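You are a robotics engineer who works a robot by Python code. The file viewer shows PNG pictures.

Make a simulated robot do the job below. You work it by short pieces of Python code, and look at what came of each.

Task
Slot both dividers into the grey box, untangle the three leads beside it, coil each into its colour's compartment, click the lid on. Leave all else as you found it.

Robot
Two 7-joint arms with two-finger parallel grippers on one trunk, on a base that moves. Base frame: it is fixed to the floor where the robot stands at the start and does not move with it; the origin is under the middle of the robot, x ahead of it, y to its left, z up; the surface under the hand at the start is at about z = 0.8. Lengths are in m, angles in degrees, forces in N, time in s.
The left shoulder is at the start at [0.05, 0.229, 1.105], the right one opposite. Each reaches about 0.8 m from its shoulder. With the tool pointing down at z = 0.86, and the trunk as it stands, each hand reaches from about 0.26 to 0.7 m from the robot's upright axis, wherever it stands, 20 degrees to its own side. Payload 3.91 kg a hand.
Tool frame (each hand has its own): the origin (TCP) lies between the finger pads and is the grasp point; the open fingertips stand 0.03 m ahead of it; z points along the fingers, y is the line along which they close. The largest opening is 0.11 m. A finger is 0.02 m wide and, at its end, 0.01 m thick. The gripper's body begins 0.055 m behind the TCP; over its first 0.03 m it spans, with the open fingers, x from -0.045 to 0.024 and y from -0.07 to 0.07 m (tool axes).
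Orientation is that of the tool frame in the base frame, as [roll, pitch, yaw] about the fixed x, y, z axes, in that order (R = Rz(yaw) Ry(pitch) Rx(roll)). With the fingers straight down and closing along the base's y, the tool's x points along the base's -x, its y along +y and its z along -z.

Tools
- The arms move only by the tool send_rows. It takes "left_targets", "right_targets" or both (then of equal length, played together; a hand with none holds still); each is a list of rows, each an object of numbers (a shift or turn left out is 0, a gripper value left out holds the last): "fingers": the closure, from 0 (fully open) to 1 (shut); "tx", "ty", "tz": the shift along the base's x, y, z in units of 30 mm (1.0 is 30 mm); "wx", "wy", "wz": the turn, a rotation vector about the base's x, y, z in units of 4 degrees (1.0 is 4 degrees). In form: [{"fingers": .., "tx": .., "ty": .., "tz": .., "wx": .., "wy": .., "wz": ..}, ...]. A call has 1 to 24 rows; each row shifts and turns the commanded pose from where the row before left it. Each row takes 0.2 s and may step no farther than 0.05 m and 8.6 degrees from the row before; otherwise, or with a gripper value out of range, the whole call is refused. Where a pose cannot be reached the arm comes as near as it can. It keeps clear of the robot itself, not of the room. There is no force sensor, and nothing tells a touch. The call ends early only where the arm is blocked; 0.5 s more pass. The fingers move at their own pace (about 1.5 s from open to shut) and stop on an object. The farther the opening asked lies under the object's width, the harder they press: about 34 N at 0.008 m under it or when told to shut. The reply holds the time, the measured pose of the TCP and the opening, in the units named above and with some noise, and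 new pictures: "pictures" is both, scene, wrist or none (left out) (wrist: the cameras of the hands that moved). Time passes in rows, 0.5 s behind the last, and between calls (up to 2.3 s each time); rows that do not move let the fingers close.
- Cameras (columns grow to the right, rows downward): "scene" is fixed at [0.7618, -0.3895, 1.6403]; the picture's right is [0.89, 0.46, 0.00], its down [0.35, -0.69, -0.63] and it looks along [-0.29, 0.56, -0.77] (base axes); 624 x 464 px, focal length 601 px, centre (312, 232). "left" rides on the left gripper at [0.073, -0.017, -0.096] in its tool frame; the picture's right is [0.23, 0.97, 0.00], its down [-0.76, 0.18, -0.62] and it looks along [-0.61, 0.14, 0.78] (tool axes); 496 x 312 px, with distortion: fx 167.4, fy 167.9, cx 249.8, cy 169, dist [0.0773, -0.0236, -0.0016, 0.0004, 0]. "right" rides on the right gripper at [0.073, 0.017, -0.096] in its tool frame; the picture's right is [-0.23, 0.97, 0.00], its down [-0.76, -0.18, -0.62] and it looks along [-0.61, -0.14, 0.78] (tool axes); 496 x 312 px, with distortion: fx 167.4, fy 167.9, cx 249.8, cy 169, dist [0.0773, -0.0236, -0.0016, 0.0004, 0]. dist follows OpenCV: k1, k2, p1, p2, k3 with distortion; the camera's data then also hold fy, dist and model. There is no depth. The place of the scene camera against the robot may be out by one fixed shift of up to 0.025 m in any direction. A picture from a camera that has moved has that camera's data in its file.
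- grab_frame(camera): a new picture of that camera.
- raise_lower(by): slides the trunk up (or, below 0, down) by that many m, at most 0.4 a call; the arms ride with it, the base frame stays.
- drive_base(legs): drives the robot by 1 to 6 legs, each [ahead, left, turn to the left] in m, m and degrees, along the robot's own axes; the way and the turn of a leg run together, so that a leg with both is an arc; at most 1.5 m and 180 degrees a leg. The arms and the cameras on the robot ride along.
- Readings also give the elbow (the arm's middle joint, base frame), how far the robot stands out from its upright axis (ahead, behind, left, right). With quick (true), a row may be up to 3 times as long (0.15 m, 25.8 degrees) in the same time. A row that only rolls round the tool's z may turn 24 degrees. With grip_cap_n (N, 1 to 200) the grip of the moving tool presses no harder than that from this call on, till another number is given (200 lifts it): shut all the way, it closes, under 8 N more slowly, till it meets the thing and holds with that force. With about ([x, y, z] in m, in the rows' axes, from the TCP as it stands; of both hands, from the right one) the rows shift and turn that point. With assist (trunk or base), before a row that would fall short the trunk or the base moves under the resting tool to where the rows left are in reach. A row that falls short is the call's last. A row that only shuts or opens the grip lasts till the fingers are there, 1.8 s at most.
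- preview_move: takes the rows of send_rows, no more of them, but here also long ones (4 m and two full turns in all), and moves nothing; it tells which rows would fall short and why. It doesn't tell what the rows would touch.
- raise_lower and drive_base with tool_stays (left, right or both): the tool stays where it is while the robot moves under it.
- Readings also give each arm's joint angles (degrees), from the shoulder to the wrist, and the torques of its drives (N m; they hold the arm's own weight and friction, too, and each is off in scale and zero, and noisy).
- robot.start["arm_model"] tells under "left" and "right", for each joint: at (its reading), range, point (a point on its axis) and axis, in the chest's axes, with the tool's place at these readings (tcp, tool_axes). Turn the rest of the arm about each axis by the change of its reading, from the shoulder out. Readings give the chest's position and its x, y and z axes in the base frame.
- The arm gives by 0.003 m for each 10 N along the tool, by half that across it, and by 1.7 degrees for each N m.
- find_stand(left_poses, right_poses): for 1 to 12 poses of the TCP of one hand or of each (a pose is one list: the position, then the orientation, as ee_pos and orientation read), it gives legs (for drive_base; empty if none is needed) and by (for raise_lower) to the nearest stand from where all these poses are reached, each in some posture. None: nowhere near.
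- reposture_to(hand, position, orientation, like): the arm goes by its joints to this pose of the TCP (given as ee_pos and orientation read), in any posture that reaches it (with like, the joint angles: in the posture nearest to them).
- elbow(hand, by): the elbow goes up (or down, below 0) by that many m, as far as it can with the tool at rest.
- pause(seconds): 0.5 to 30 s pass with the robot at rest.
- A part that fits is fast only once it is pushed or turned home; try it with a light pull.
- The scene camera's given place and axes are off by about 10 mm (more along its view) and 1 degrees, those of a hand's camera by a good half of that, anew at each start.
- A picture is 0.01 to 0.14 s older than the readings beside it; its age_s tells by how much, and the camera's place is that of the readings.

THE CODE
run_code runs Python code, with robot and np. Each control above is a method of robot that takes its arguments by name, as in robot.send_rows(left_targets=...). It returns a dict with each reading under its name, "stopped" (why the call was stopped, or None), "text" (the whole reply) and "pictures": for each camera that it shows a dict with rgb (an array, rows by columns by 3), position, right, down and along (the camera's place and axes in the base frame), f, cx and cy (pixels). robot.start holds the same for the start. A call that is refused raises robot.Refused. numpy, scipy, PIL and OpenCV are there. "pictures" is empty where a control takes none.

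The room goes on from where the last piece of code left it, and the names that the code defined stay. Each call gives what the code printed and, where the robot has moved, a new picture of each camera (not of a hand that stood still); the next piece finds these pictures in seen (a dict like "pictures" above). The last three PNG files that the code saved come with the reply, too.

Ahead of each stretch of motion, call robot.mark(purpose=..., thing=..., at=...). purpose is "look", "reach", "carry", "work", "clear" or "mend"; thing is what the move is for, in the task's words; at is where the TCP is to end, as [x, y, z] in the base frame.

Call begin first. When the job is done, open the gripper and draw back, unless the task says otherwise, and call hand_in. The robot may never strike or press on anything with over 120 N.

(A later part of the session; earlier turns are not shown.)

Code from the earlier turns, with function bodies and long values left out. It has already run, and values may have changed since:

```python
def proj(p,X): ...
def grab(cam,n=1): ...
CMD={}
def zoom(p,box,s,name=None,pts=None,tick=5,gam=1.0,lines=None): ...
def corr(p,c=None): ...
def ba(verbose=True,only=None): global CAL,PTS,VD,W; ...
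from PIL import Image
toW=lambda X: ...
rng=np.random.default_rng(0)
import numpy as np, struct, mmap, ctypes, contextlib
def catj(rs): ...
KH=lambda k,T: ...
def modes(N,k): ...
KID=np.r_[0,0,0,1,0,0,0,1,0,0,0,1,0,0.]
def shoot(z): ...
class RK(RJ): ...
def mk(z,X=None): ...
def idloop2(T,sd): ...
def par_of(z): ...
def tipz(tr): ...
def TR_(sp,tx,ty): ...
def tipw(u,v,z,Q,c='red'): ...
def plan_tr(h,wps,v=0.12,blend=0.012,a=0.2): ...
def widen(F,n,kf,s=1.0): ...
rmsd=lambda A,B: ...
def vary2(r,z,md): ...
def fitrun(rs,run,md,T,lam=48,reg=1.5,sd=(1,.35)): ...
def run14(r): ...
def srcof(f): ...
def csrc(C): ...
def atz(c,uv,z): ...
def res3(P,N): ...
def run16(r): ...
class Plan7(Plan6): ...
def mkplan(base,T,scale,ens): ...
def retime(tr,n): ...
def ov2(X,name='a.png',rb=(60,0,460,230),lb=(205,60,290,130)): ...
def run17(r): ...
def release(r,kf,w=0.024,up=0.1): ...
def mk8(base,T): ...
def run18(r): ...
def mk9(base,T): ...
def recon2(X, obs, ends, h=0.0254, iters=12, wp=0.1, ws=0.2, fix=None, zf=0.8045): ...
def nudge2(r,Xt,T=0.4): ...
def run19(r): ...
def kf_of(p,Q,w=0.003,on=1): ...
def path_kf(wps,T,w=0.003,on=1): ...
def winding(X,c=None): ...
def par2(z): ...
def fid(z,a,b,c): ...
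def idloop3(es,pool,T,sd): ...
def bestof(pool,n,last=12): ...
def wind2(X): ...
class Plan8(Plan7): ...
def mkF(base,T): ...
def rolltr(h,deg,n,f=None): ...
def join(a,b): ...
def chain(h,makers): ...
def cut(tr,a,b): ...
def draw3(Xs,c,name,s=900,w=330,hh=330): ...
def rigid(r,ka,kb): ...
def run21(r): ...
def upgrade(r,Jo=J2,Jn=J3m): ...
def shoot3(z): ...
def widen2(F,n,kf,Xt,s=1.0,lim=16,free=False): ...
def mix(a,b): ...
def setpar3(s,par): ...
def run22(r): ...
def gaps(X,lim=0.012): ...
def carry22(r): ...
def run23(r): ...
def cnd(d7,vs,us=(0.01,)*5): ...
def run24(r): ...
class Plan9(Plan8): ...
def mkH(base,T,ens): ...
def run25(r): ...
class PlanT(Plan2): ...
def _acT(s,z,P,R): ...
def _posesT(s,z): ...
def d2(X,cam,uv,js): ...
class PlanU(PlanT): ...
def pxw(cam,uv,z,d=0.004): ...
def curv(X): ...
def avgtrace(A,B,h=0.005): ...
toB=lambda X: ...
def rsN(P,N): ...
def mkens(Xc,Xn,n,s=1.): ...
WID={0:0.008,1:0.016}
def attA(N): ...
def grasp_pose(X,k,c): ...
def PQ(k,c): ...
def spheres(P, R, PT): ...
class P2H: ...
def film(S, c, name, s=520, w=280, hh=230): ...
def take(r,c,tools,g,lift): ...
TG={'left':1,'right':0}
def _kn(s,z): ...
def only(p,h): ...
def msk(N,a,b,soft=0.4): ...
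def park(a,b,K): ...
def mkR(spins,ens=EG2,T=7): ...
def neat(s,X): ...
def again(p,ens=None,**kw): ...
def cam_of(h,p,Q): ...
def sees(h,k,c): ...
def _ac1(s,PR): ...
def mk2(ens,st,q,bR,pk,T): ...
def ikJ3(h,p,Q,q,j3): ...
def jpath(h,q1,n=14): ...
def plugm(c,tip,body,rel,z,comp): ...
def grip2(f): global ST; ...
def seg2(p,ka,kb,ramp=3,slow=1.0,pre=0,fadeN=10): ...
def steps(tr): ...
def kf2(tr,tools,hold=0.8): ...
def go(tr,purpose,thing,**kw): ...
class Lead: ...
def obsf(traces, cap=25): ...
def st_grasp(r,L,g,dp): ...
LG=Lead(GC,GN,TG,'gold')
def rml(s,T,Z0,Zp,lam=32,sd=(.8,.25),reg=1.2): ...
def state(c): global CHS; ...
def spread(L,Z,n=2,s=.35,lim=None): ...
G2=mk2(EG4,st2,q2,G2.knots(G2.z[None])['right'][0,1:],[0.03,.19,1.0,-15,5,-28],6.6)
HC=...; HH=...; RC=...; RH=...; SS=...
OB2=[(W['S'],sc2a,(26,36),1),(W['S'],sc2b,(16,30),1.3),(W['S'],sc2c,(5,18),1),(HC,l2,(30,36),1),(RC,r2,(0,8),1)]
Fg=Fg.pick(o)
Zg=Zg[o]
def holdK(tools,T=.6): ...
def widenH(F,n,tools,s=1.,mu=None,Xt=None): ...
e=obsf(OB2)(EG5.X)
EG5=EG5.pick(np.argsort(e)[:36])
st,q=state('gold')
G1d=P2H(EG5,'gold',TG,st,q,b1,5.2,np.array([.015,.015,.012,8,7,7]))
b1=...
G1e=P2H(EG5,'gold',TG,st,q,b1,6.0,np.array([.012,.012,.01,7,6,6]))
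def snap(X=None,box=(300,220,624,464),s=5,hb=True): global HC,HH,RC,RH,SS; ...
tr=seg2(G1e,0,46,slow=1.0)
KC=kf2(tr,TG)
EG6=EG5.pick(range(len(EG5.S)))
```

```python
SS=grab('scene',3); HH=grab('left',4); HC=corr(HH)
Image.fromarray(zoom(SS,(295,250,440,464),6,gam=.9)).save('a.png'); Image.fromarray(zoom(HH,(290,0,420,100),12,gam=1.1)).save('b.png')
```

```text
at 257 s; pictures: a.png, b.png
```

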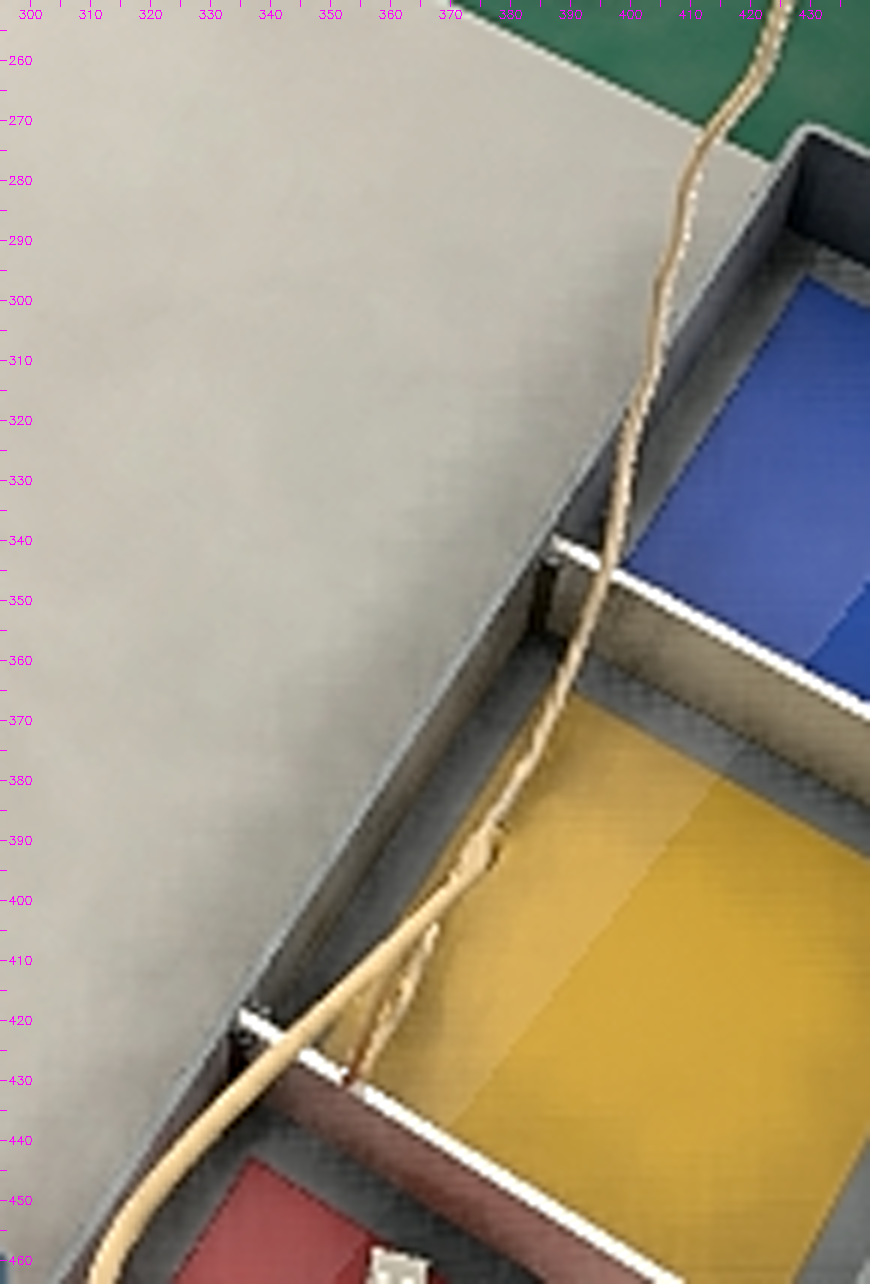

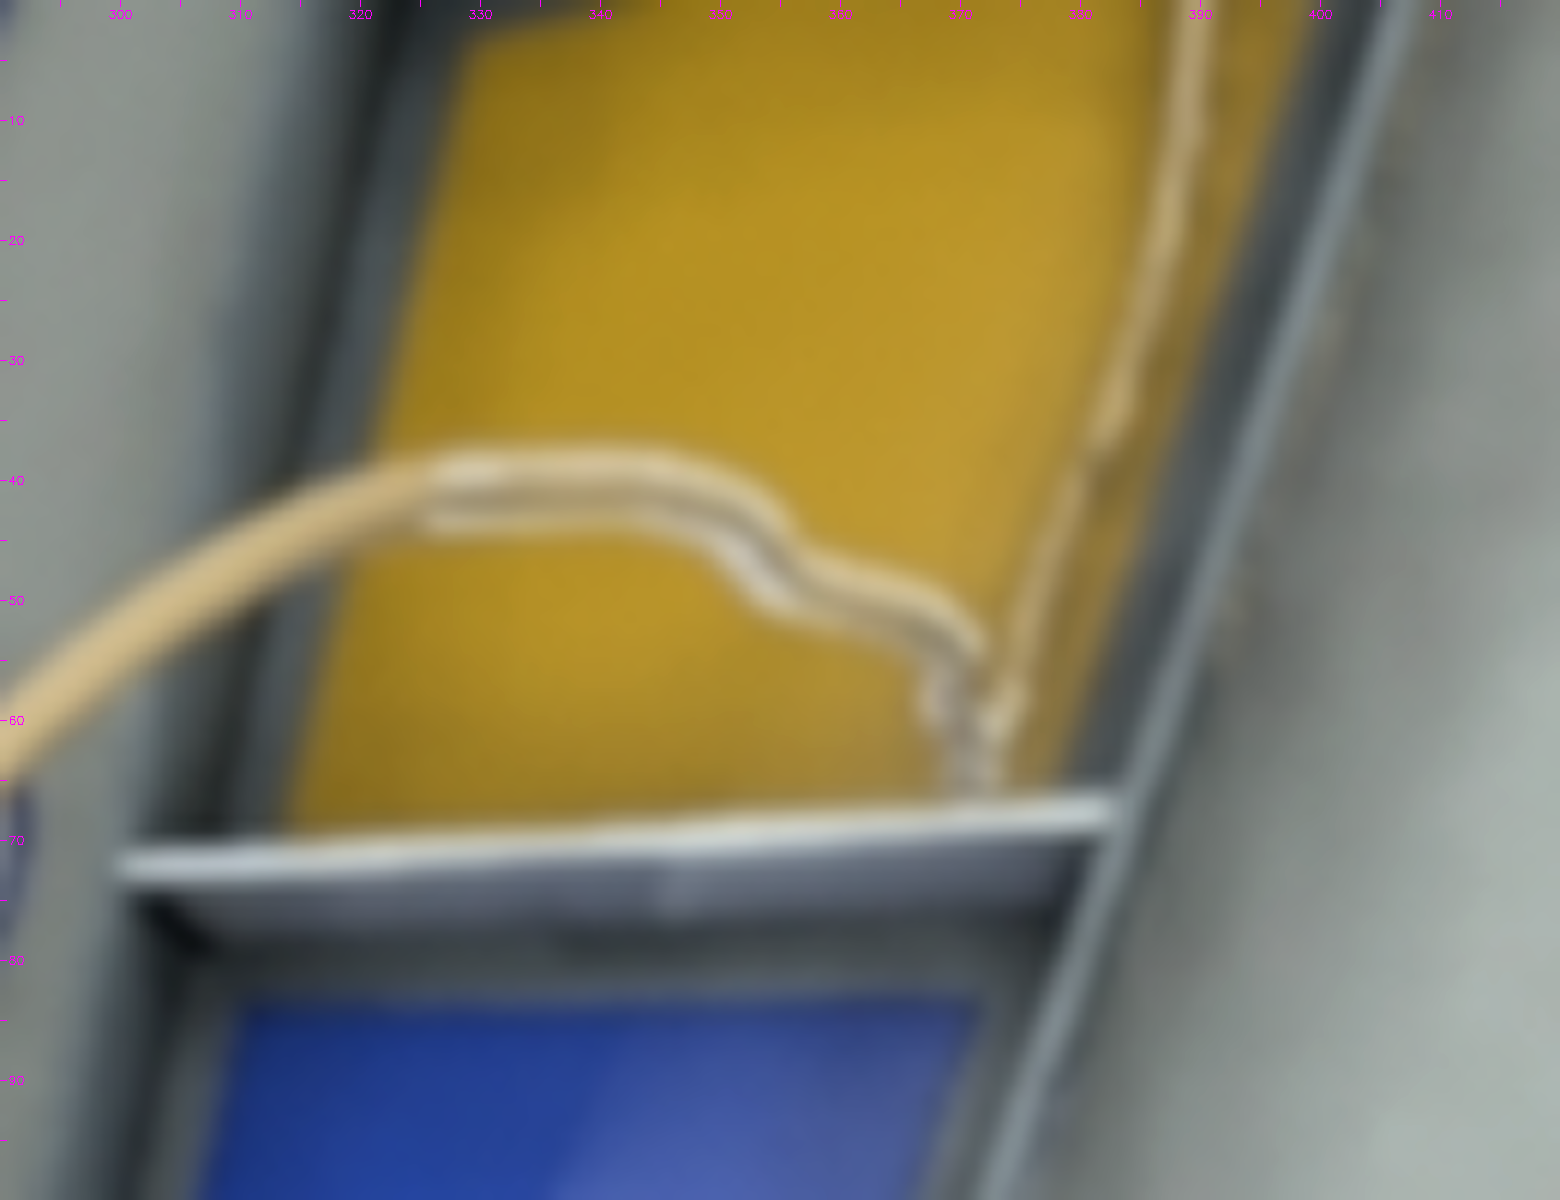

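```python
sc3a=[(478,187),(465,198),(453,210),(443,224),(434,237),(426,250),(421,263),(412,274),(408,287),(405,302),(401,318),(398,333),(396,346),(390,362),(383,378)]
sc3b=[(376,391),(368,402),(363,414),(357,424),(353,430)]; sc3c=[(377,391),(365,402),(350,416),(336,430),(322,445),(312,460)]
l3=[(260,108),(267,90),(279,72),(295,56),(312,46),(326,41),(343,40.5),(356,49),(369,55),(371,64)]; l3b=[(376,49),(382,35),(387,18),(389,2)]; r3=[(236,106),(228,83),(220,57),(213,30),(207,1)]
OB3=[(W['S'],sc3a,(20,36),1),(W['S'],sc3b,(14,22),1.5),(W['S'],sc3c,(2,13),1.5),(HC,l3,(21,36),1),(HC,l3b,(15,23),1.5),(RC,r3,(0,8),1)]
LG.H.append((lambda r,K=KC:r.run(*K),obsf(OB3),1.5))
Z0_=Zg[[0,0,0,1,1,2,2,3]]+0.15*rng.standard_normal((8,LG.dim)); ZPg=rng.standard_normal((8,LG.dim))*.6; ZPg[:,5]+=1.5
Fg,Zg,eg=LG.rml(240,Z0_,ZPg,lam=32,sd=(.45,.15),reg=0.8)
o=np.argsort(eg@LG.wts()); Fg=Fg.pick(o); Zg=Zg[o]; ZPg=ZPg[o]; eg=eg[o]
Image.fromarray(zoom(SS,(260,140,624,464),3,lines=[proj(W['S'],toW(x)) for x in Fg.X[:5]])).save('b.png'); draw3(Fg.X[:5],'gold','c.png',s=600,w=390,hh=290)
```

```text
it 62 ['EI', 'fb', 'GJ', 'ft', 'plug', 'mu', 'mus', 'damp', 'nat']
[3.4 3.7 6.3 3.3] [ 1.19  4.4   0.91 20.18  0.5   1.44  1.15  9.66  0.87]
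[3.5 3.5 6.8 4.2] [ 0.86  5.98  0.85 15.54  0.51  1.08  0.94  6.97  0.78]
[3.6 3.4 6.4 5. ] [ 0.67  6.19  0.7  16.6   0.63  1.06  0.83  4.69  0.79]
[3.6 3.2 6.8 4.8] [ 0.53  5.3   1.19 12.4   0.57  1.38  0.55  6.78  1.07]
[3.6 3.  6.2 4.2] [ 0.79  4.15  0.77 23.59  0.32  1.43  1.16  4.47  1.02]
[3.8 3.9 6.2 3.6] [ 0.84  4.62  0.68 13.83  0.36  2.01  0.72 11.48  1.01]
[3.5 3.3 5.9 4.2] [ 0.66  4.64  0.46 33.46  0.41  1.42  0.77  8.34  1.04]
[3.6 3.6 6.6 4.8] [ 0.76  6.    1.06 11.63  0.28  1.13  0.72  6.03  0.81]
at 257 s; pictures: b.png, c.png
```

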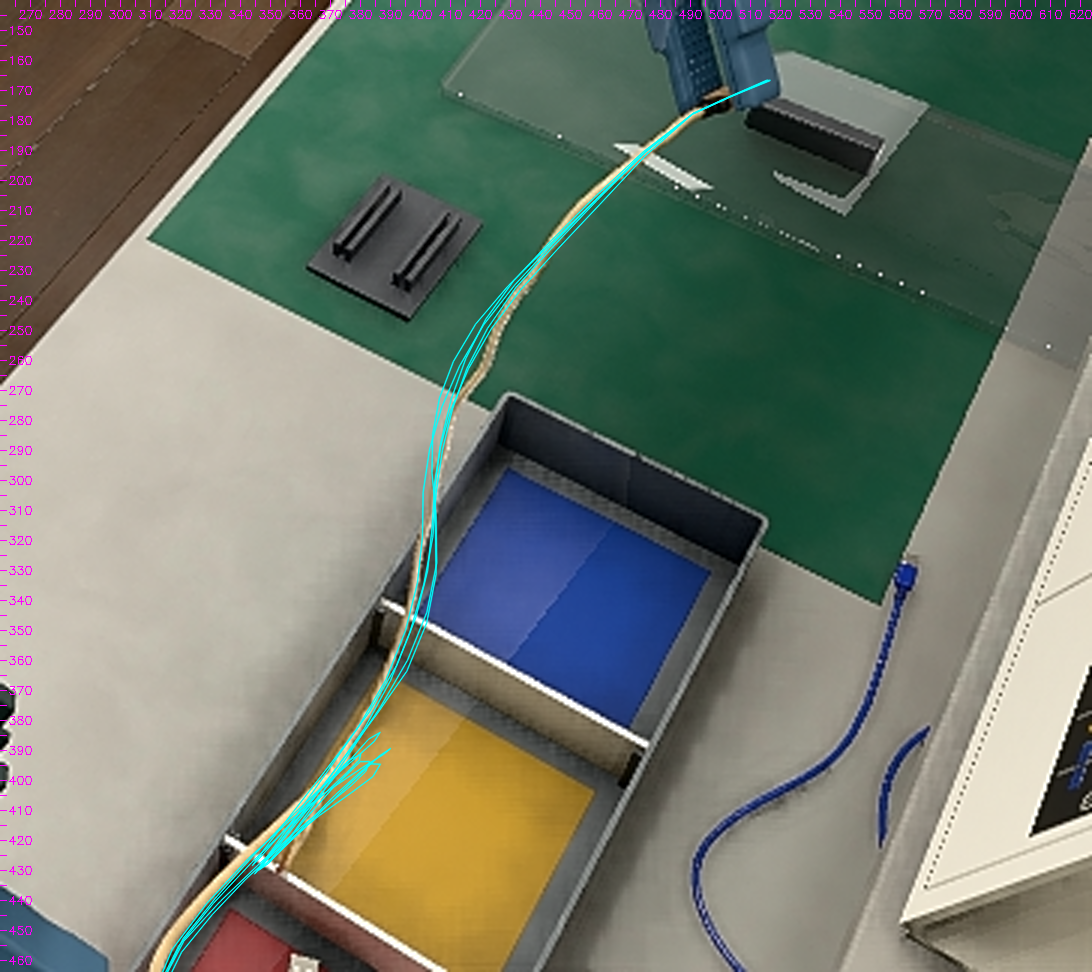

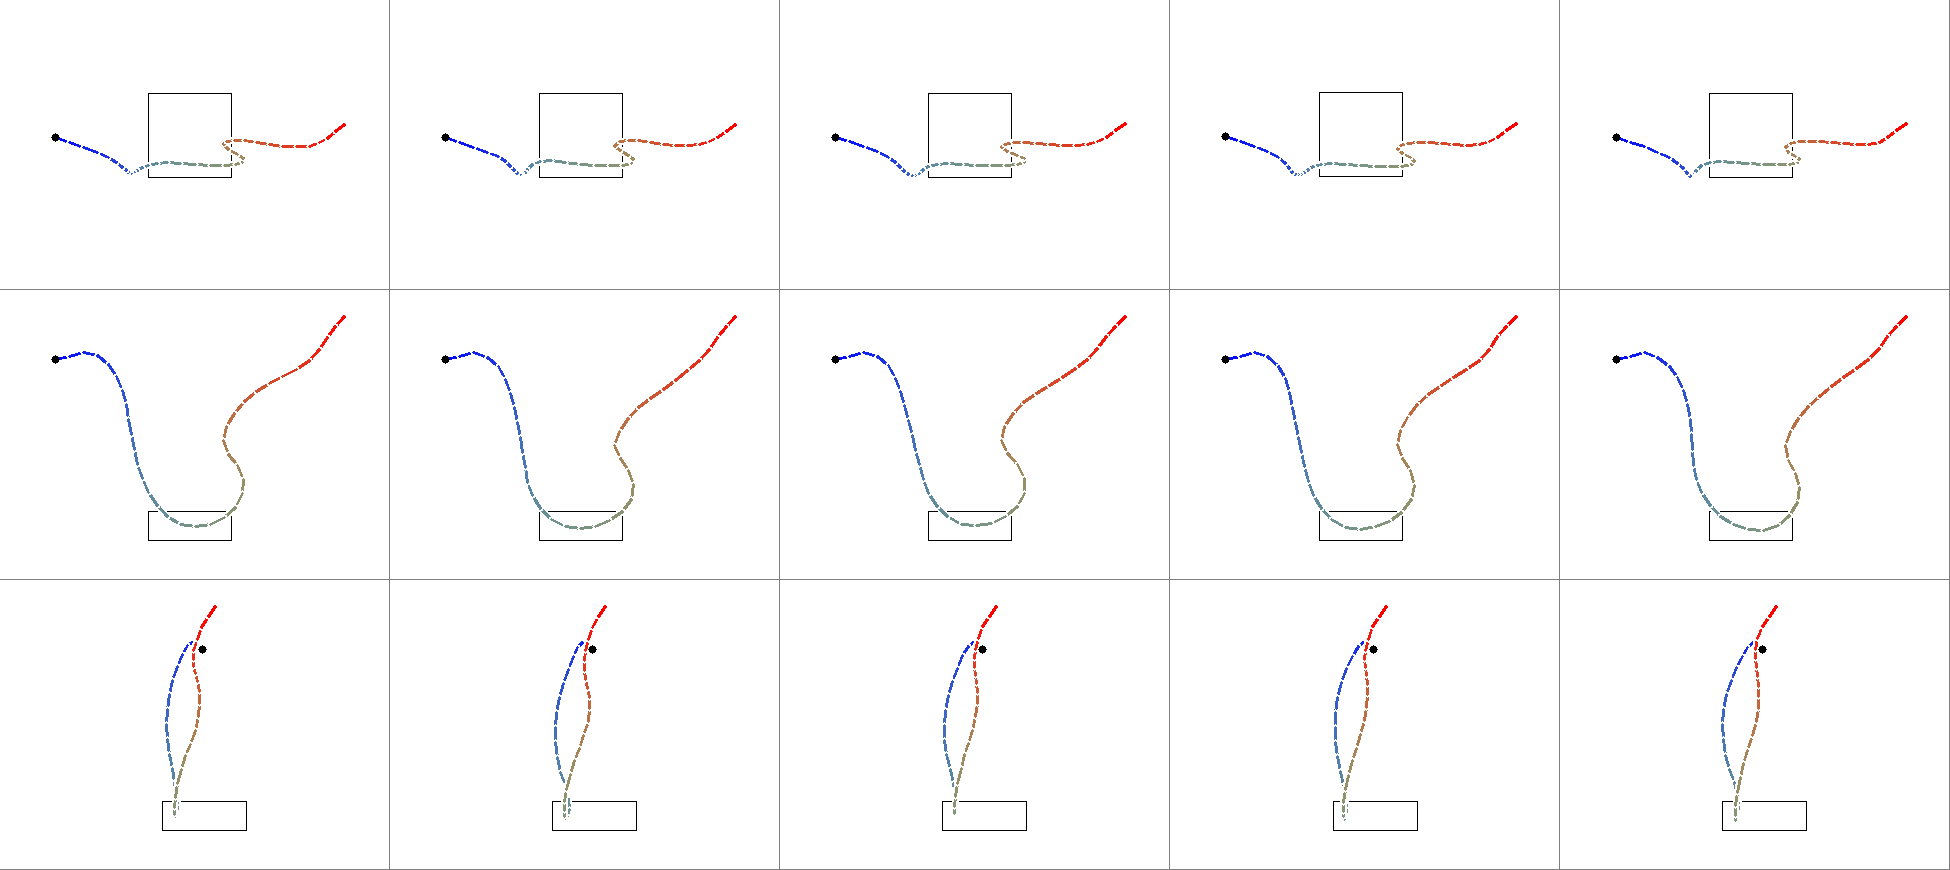

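```python
EG7=catj([Fg,widenH(Fg,32,TG,0.8,(0.8,1.6))]); e=obsf(OB3)(EG7.X); print(e.round()); EG7=EG7.pick(np.where(e<8)[0])
st,q=state('gold')
b1={'left':np.array([[-0.02,.18,1.105,58,48,-28],[0.03,.14,1.06,60,58,-33],[0.099,.10,.95,60,60,-22]]),'right':np.array([[0.01,-.17,1.10,-58,72,9],[0.08,-.15,1.04,-55,85,2],[0.14,-.18,1.035,-55,88,-4]])}
G1f=P2H(EG7,'gold',TG,st,q,b1,4.4,np.array([.012,.012,.01,7,6,6])); G1f.mask=msk(37,17,25); G1f.wr=(17,26); G1f.wmin=.55; G1f.wneat=2; G1f.dmax=.64
G1f.show(); G1f.opt(110,64,3,(1,.5)); film(G1f.S[:,0,:3],'gold','a.png'); print(G1f.lc.round(1))
st2,q2=G1f.end(); EG8=G1f.held.pick(np.where(G1f.lc[0]<1)[0])
G2=mk2(EG8,st2,q2,G2.knots(G2.z[None])['right'][0,1:],[0.03,.19,1.0,-15,5,-28],7); G2.show(); G2.opt(170,64,3,(1.2,.5)); film(G2.S[:,0,:3],'gold','b.png'); print(G2.lc.round(1))
```

```text
[3. 4. 4. 4. 4. 5. 5. 5. 3. 4. 3. 4. 4. 5. 5. 5. 3. 4. 4. 4. 4. 5. 5. 5. 3. 4. 4. 4. 4. 5. 5. 5. 3. 4. 4. 4. 4. 5. 5. 5.]
f 0.84 arm 0.13 out [0 0 2 0 0 0 0 0 0 0 0 0 0 0 0 0 2 0 3 1 0 0 0 0] wind [0.5 0.6 0.5 0.2 0.5 0.5 0.6 0.5 0.5 0.6 0.5 0.4] turn [0.5 0.5 0.4 0.4 0.5 0.5 0.5 0.5 0.5 0.5 0.5 0.5]
left E 0.0000 cl 0.043 qend [ 38.  28. -54.  80.   9. -29. 127.]
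[[ -0.027   0.214   1.125  72.     38.    -24.   ]
 [ -0.02    0.18    1.105  58.     48.    -28.   ]
 [  0.03    0.14    1.06   60.     58.    -33.   ]
 [  0.099   0.1     0.95   60.     60.    -22.   ]]
right E 0.0001 cl 0.028 qend [ 44.  24. -60.  77. -43. -46. 140.]
[[ -0.014  -0.253   1.178 -41.     60.      9.   ]
 [  0.01   -0.17    1.1   -58.     72.      9.   ]
 [  0.08   -0.15    1.04  -55.     85.      2.   ]
 [  0.14   -0.18    1.035 -55.     88.     -4.   ]]
gap 0.101
it 79 med 0.95 -> 0.56
f 0.35 arm 0.12 out [0 0 0 0 0 0 0 0 0 0 0 0 0 0 0 0 0 0 0 0 0 0 0 0] wind [0.5 0.6 0.6 0.6 0.5 0.5 0.1 0.5 0.5 0.6 0.5 0.5] turn [0.5 0.5 0.5 0.5 0.5 0.5 0.3 0.5 0.5 0.5 0.5 0.5]
left E 0.0001 cl 0.042 qend [ 28.  32. -47.  94.  -9. -28. 133.]
[[ -0.027   0.214   1.125  72.     38.    -24.   ]
 [ -0.026   0.207   1.115  67.     48.    -25.   ]
 [  0.035   0.169   1.078  79.     68.    -25.   ]
 [  0.061   0.11    0.985  55.     70.    -24.   ]]
right E 0.0002 cl 0.014 qend [ 30.   9. -39.  75. -58. -34. 160.]
[[ -0.014  -0.253   1.178 -41.     60.      9.   ]
 [  0.02   -0.18    1.117 -63.     70.      7.   ]
 [  0.087  -0.141   1.059 -77.     82.     -1.   ]
 [  0.126  -0.126   1.026 -84.     90.      1.   ]]
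gap 0.061
[[0.  0.  0.  0.  0.  0.1 1.9 0.  0.  0.  0.  0.  0.  0.  0.  0.  0.  0.  0.  0.  0.  0.  0.  0.1 0.  0.  0.  0.  0.  0.1 0.1 0.  5.6 0.  0.  0.  0.  0.  0.3 0. ]]
f 4.79 arm 0.63 out [11  4 14  0  0  0  1 12  5 13  0  5  6  4  6  8  5  6  4  6  3  2  4 11] wind [0.6 1.6 0.8 1.8 1.6 1.7 1.6 0.4 0.8 0.4 0.8 1.7] turn [0.5 1.7 0.5 1.5 1.5 1.5 1.5 0.5 0.7 0.4 0.7 1.4]
left E 0.0001 cl 0.040 qend [ 71.  43. -79.  72. 102. -67.  13.]
[[  0.061   0.11    0.985  55.     70.    -24.   ]
 [  0.048   0.143   0.991  26.     43.    -26.   ]
 [  0.035   0.177   0.998  -3.     16.    -27.   ]
 [  0.03    0.19    1.    -15.      5.    -28.   ]
 [  0.03    0.19    1.    -15.      5.    -28.   ]]
right E 0.0011 cl 0.005 qend [ 61.  10. -92.  53.  86. -40. -36.]
[[  0.126  -0.126   1.026 -84.     90.      1.   ]
 [  0.054  -0.279   1.148   4.     52.     24.   ]
 [ -0.126  -0.112   1.006  47.     34.     18.   ]
 [ -0.028   0.087   0.99   78.      3.     45.   ]
 [  0.019  -0.008   0.845  68.     12.     28.   ]]
gap 0.026
it 59 med 5.69 -> 3.52
f 3.17 arm 0.24 out [0 8 3 3 0 4 9 6 4 5 1 0 5 3 2 4 2 0 0 0 0 0 5 0] wind [1.2 0.8 1.2 1.6 1.8 1.8 1.6 1.4 1.3 1.5 1.7 1.6] turn [0.7 0.6 0.7 1.4 1.6 1.6 1.5 0.6 1.6 1.6 1.7 1.5]
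left E 0.0001 cl 0.040 qend [ 71.  43. -79.  72. 102. -67.  13.]
[[  0.061   0.11    0.985  55.     70.    -24.   ]
 [  0.048   0.143   0.991  26.     43.    -26.   ]
 [  0.035   0.177   0.998  -3.     16.    -27.   ]
 [  0.03    0.19    1.    -15.      5.    -28.   ]
 [  0.03    0.19    1.    -15.      5.    -28.   ]]
right E 0.0011 cl 0.010 qend [  67.    1. -100.   45.   93.  -51.  -80.]
[[  0.126  -0.126   1.026 -84.     90.      1.   ]
 [  0.05   -0.29    1.109 -16.     74.     26.   ]
 [ -0.14   -0.067   1.005  34.     43.     34.   ]
 [ -0.115   0.023   0.966  68.     30.     22.   ]
 [  0.005   0.013   0.852 115.      3.     19.   ]]
gap 0.068
[[3.7 6.  4.5 2.9 0.4 2.7 3.9 4.8 4.5 3.1 2.7 0.1 5.  2.  2.  4.3 3.9 2.1 3.1 1.4 0.9 2.3 2.6 3.7 2.7 0.6 3.2 3.9 3.  0.6 1.4 2.8 4.2 4.1 3.2 3.2 1.1 4.9]]
at 257 s; pictures: a.png, b.png
```

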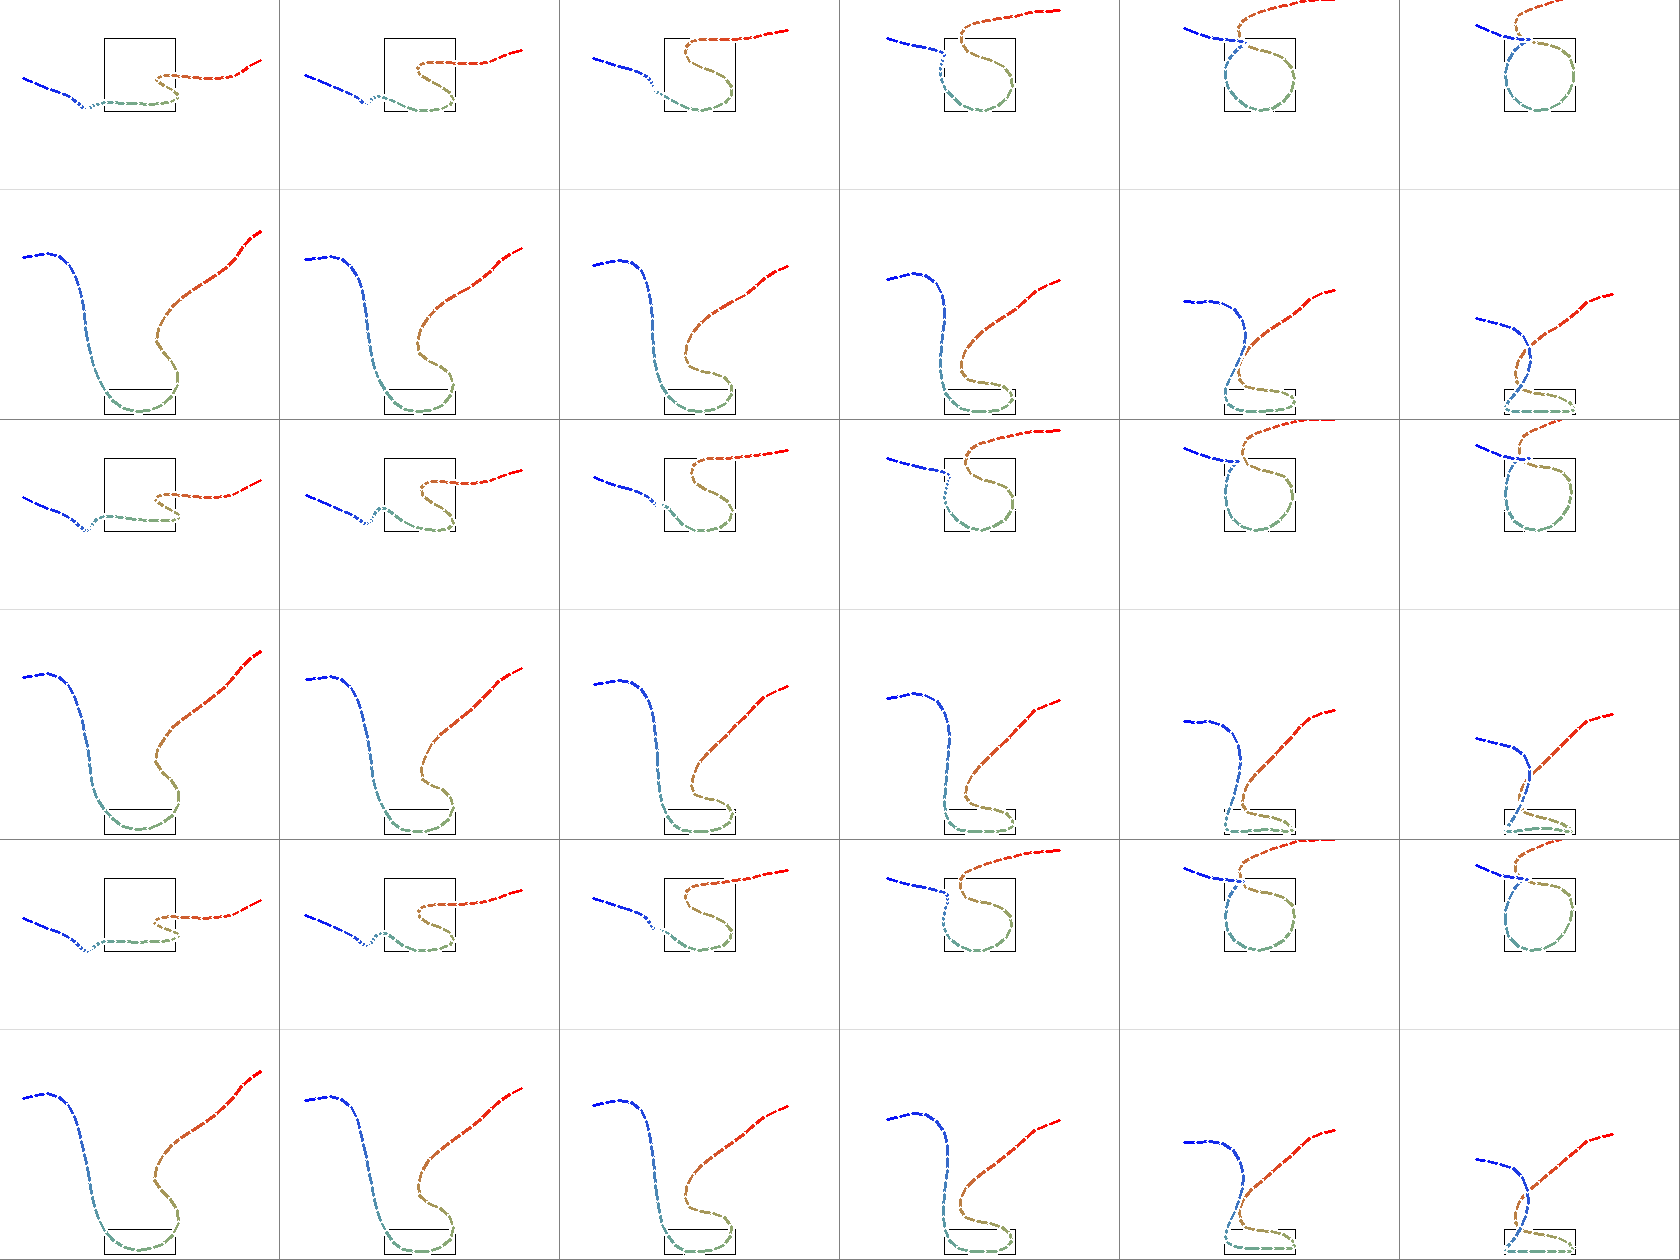

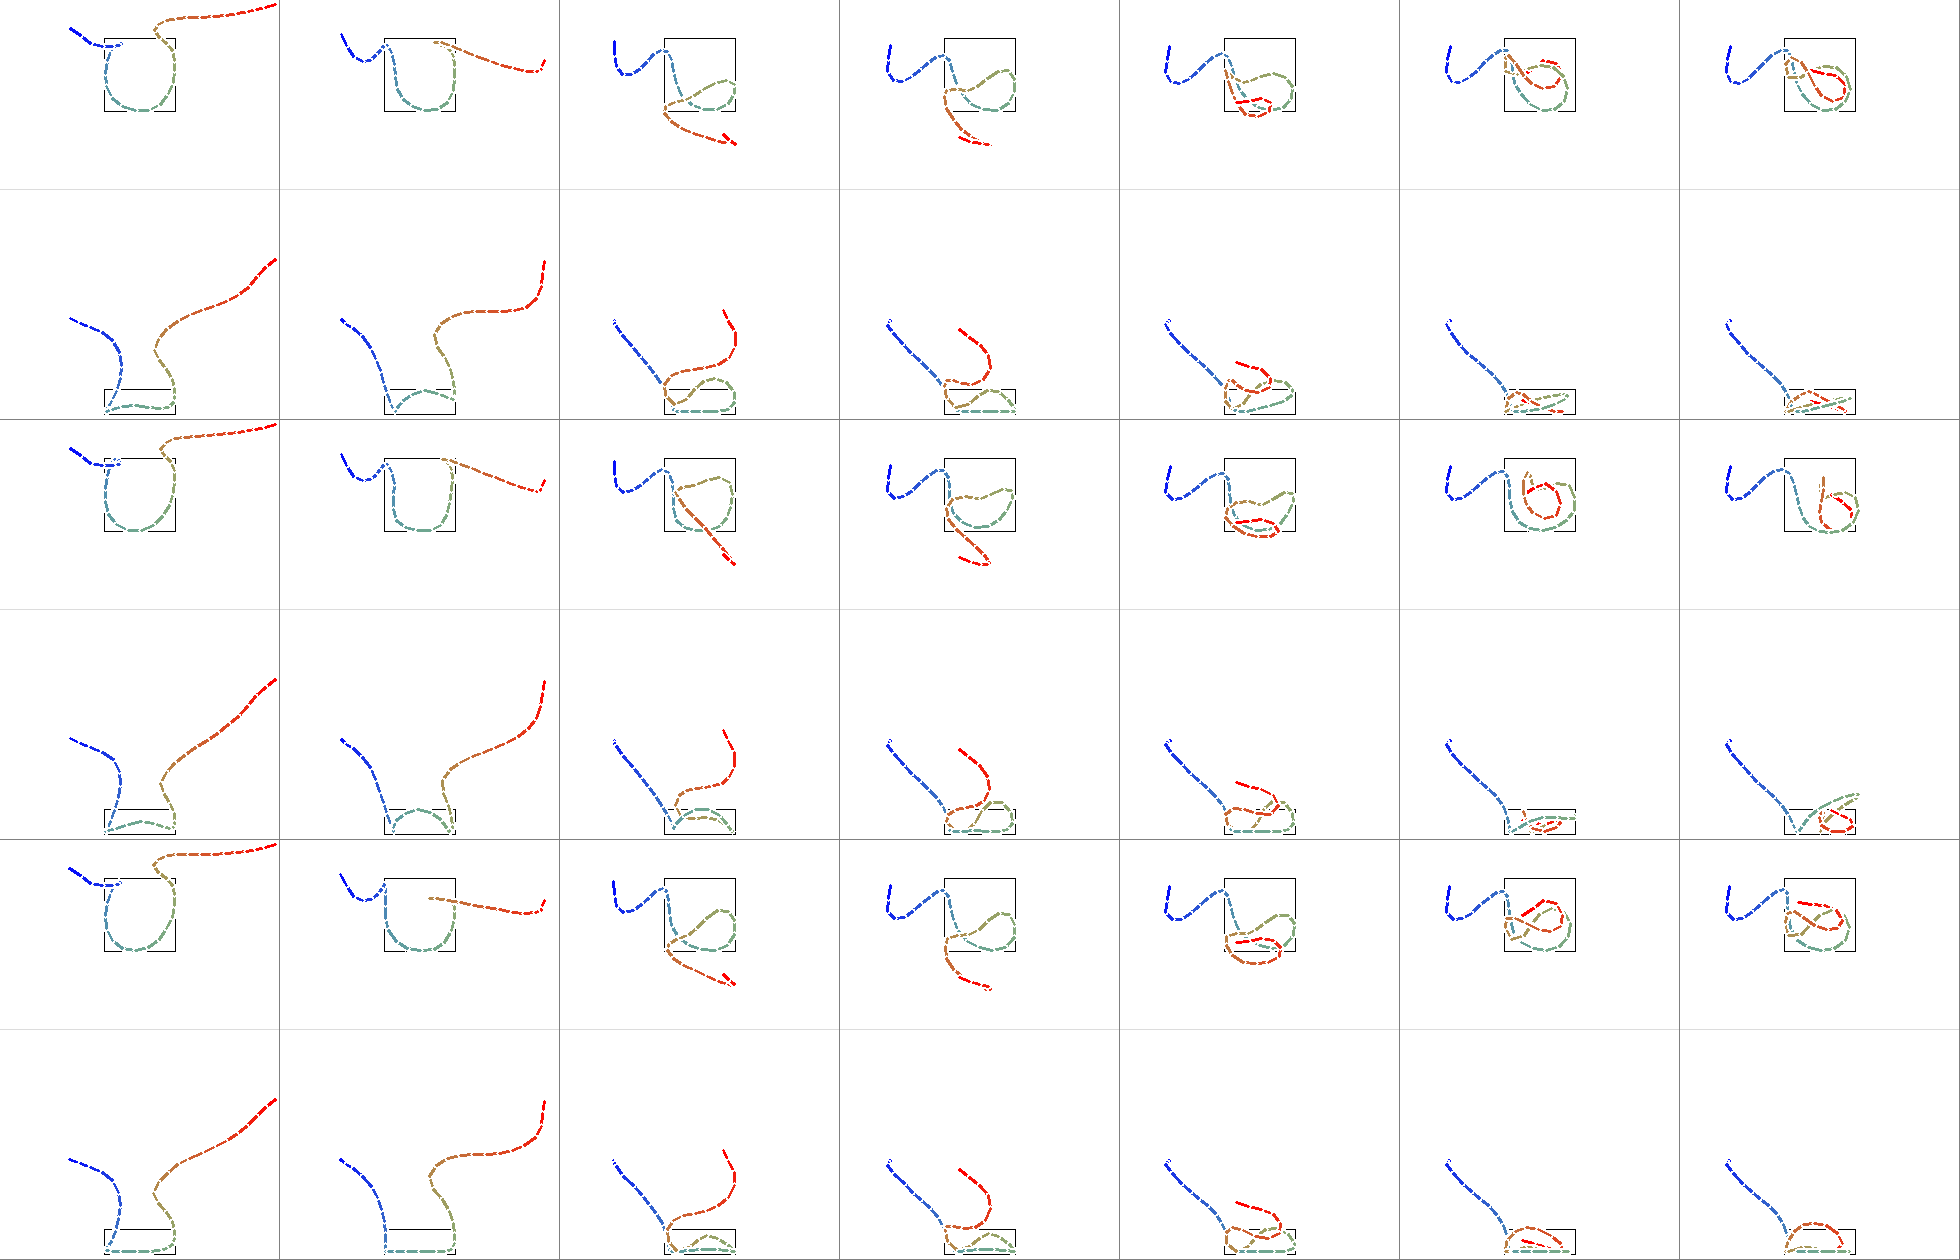

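```python
tr=seg2(G1f,0,G1f.n,slow=1.0); KD=kf2(tr,TG); EG8=EG7.pick(range(len(EG7.S))); EG8.run(*KD)
if go(tr,'carry','gold lead (lay the middle bend in its compartment)'): snap(EG8.X)
```

```text
22 rows: every row is in reach
{'left': (np.float64(0.019), np.float64(5.0), 22), 'right': (np.float64(0.016), np.float64(3.8), 22)}
t 262.2 stopped None
left [0.8001, 0.0619, 0.9859] [-106.5, 9.7, -117.9] open 0.0148 err mm [ 0.9 -0.7  0.7] deg [-0.1  0.1  0.1]
   J [29.2, 32.8, -49.0, 93.3, -10.0, -27.7, 135.7] T [11.43, 2.48, 5.08, 4.46, -0.29, 0.53, 0.04] elb [0.4209, 0.3522, 1.0488]
right [0.8378, -0.1793, 1.0271] [90.3, 11.8, 84.6] open 0.0082 err mm [-1.4 -1.1  0.9] deg [-0.1  0.2 -0.2]
   J [36.7, 15.0, -52.1, 75.4, -52.6, -41.6, 167.7] T [12.03, -1.33, 4.69, 6.77, -1.07, 0.13, 0.06] elb [0.4003, -0.328, 1.0444]
at 262 s; pictures: scene, right, left, a.png, b.png, c.png
```

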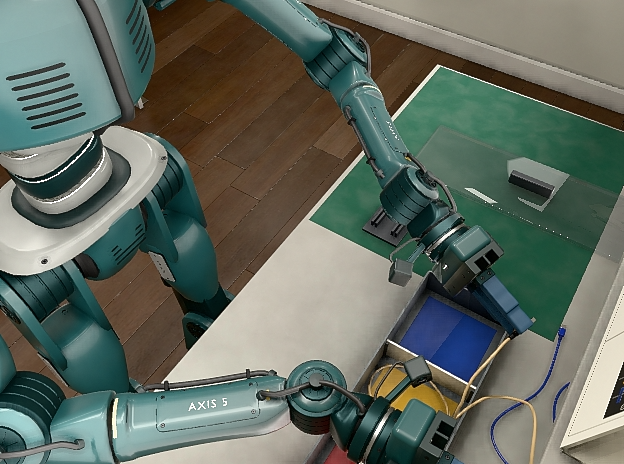

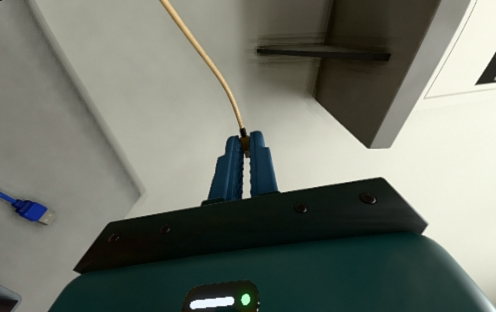

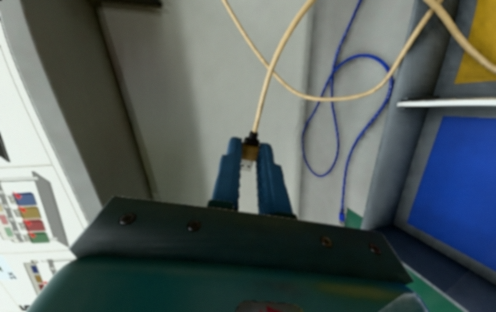

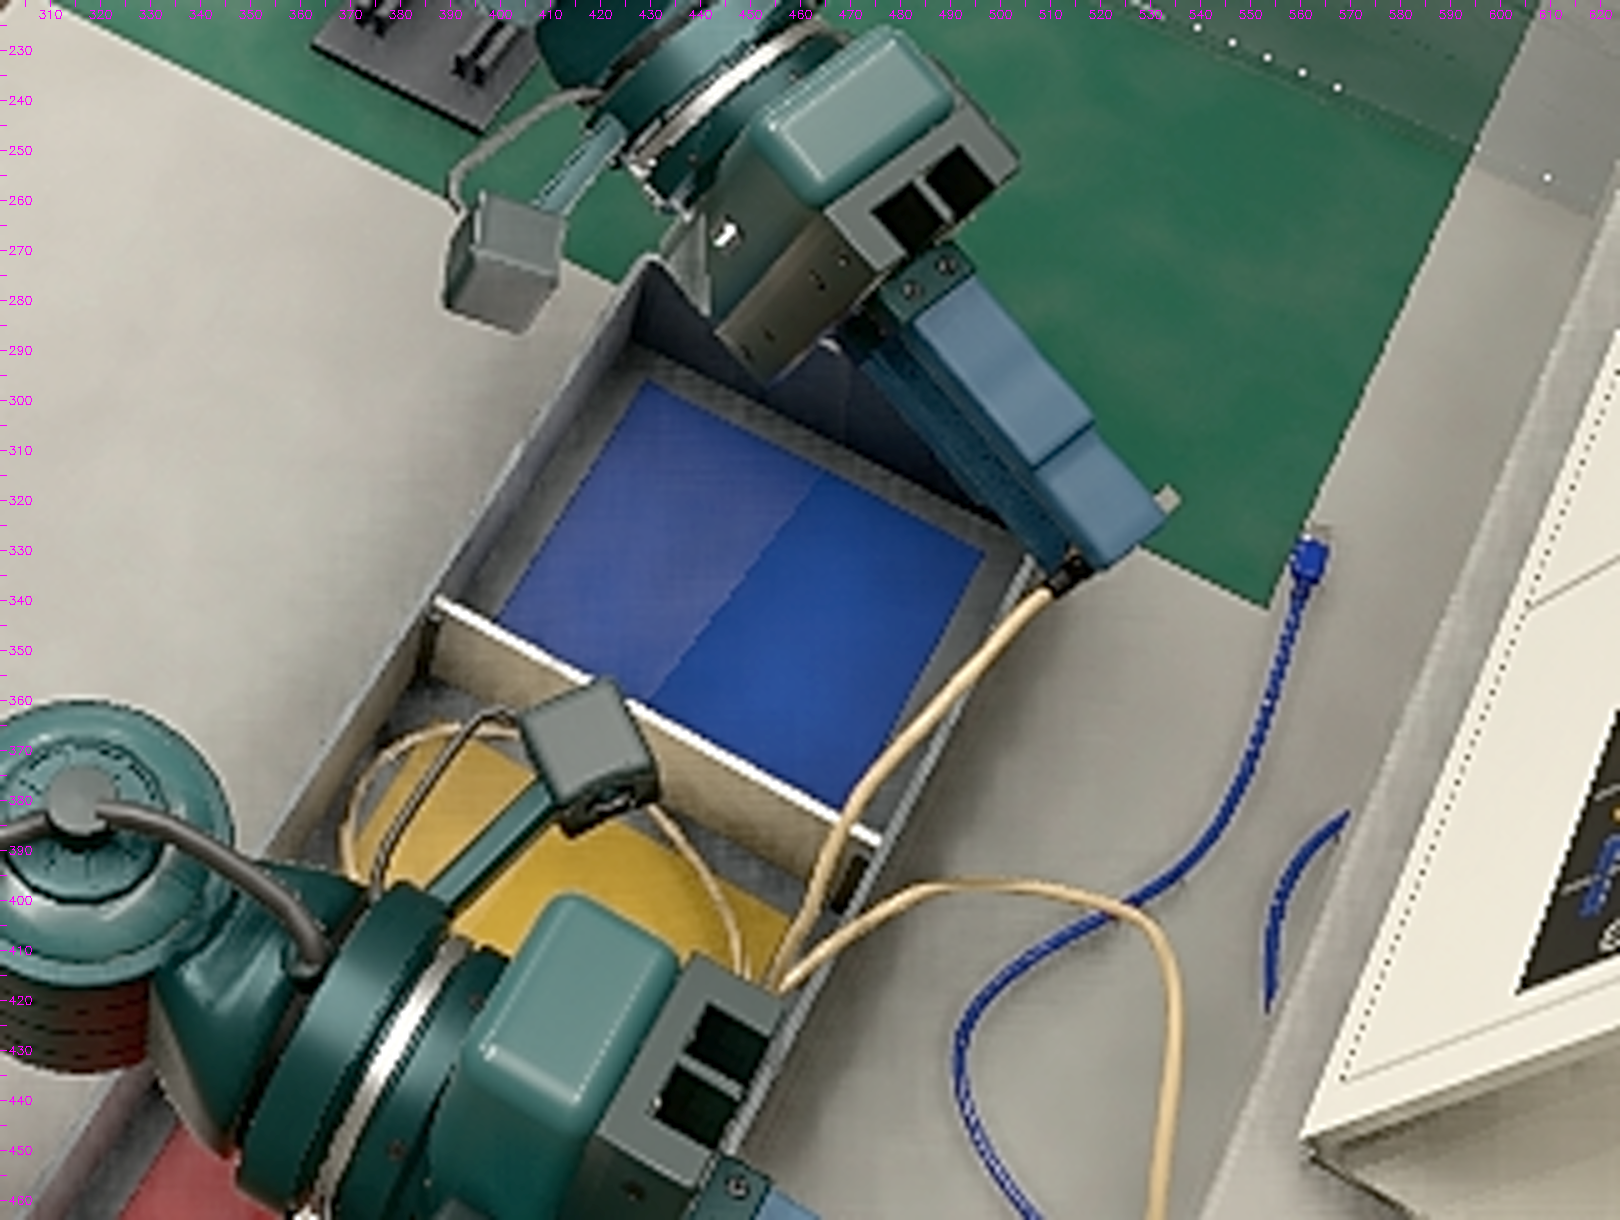

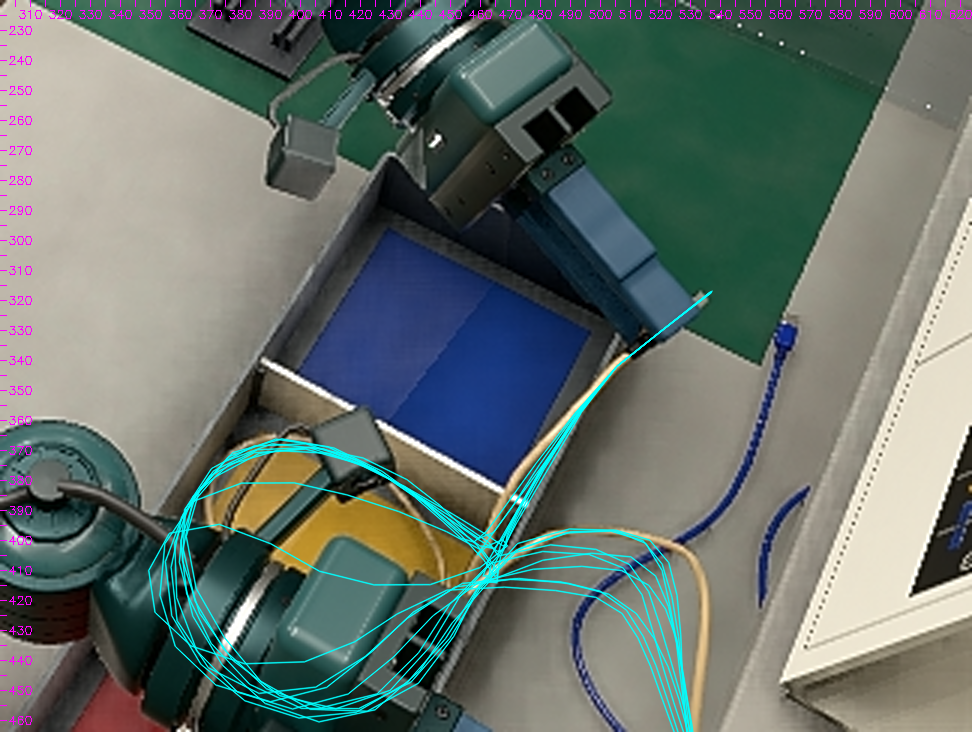

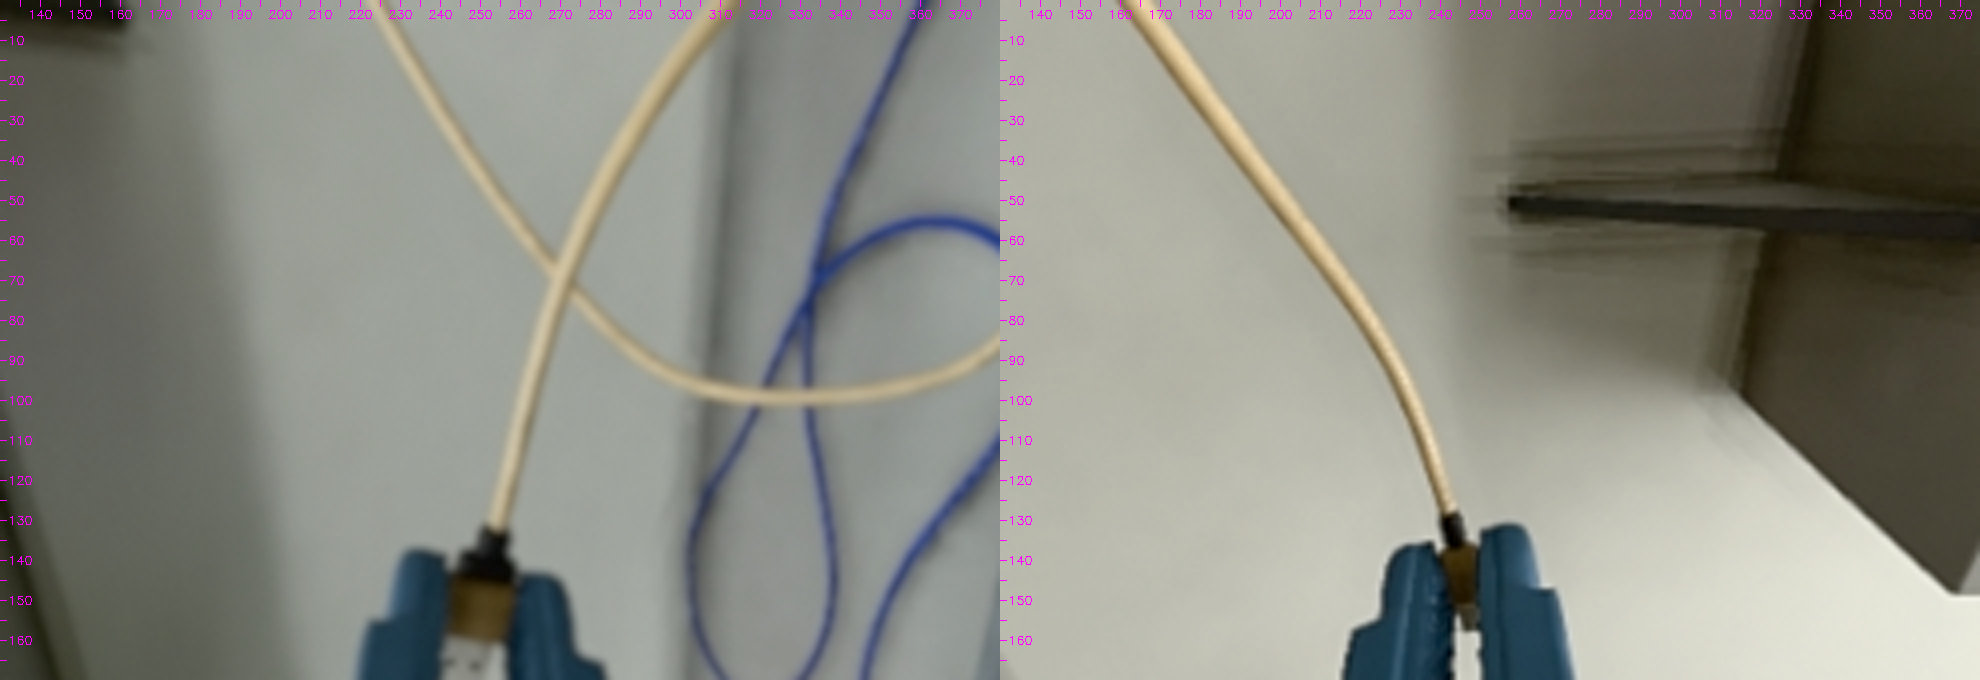

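```python
Image.fromarray(zoom(HH,(370,0,496,110),8,gam=.8)).save('a.png')
OB4=[(W['S'],[(500,347),(487,362),(474,375),(467,386),(462,402),(456,416)],(28,36),1),(W['S'],[(449,414),(446,403),(439,391),(431,381),(403,367),(392,366),(380,369),(372,377),(369,387),(371,395)],(19,30),1.3),
 (W['S'],[(457,417),(470,407),(485,398),(500,396.5),(515,398.5),(527,402),(534,412),(535,428),(533,445),(532,462)],(3,16),1),(HC,[(259,110),(265,87),(274,63),(286,38),(300,15),(312,1)],(31,36),.7),
 (HC,[(225,2),(240,27),(255,50),(272,72),(290,90),(310,98),(335,99),(360,95),(380,85),(398,62),(415,35),(430,15)],(2,16),1),(HC,[(432,2),(450,25),(470,48),(495,68)],(24,32),1.3),(RC,[(236,108),(228,88),(215,68),(198,47),(180,23),(163,1)],(0,8),.7)]
LG.H.append((lambda r,K=KD:r.run(*K),obsf(OB4),1.5))
r,e=LG.sim(Zg); print(e.round(1))
Fg,Zg,eg=LG.rml(300,Zg,ZPg,lam=32,sd=(.35,.12),reg=0.7)
o=np.argsort(eg@LG.wts()); Fg=Fg.pick(o); Zg=Zg[o]; ZPg=ZPg[o]; eg=eg[o]
Image.fromarray(zoom(SS,(300,220,624,464),3,lines=[proj(W['S'],toW(x)) for x in Fg.X[:5]])).save('b.png'); draw3(Fg.X[:5],'gold','c.png',s=800,w=390,hh=290)
```

```text
[[ 3.4  3.7  6.3  3.3  5.8]
 [ 3.5  3.3  5.9  4.2  8.5]
 [ 3.8  3.9  6.2  3.6  6.5]
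 [ 3.6  3.   6.2  4.2  8.5]
 [ 3.5  3.5  6.8  4.2  8.3]
 [ 3.6  3.4  6.4  5.  10.6]
 [ 3.6  3.2  6.8  4.8 13.3]
 [ 3.6  3.6  6.6  4.8 10. ]]
it 48 ['EI', 'fb', 'GJ', 'ft', 'plug', 'mu', 'mus', 'damp', 'nat']
[3.6 3.6 7.9 4.1 4.9] [ 0.97  4.34  0.87 12.34  0.49  1.36  1.12  8.06  0.89]
[3.4 3.4 5.8 4.3 7.7] [ 0.69  5.2   0.46 29.56  0.39  1.42  1.11  7.64  0.94]
[3.7 3.5 7.  5.  4.5] [ 0.85  5.12  1.1  11.59  0.49  1.68  0.65 13.81  0.82]
[3.7 3.4 6.9 4.7 5.2] [ 0.74  5.17  0.62 25.97  0.43  1.56  1.09  4.42  0.99]
[3.4 4.1 7.3 4.  4.8] [ 0.92  4.33  0.96 10.45  0.6   0.86  1.02  6.24  0.91]
[3.5 3.4 8.6 3.9 4.2] [ 0.84  5.28  0.74 25.95  0.5   0.98  0.92  4.66  0.87]
[3.7 4.5 6.6 3.4 4.4] [ 0.9   3.72  1.11 20.25  0.58  1.83  0.55  7.62  1.04]
[3.5 2.6 8.4 3.7 4.7] [ 1.    3.59  1.18 11.34  0.24  1.09  0.91  6.44  0.86]
at 262 s; pictures: a.png, b.png, c.png
```

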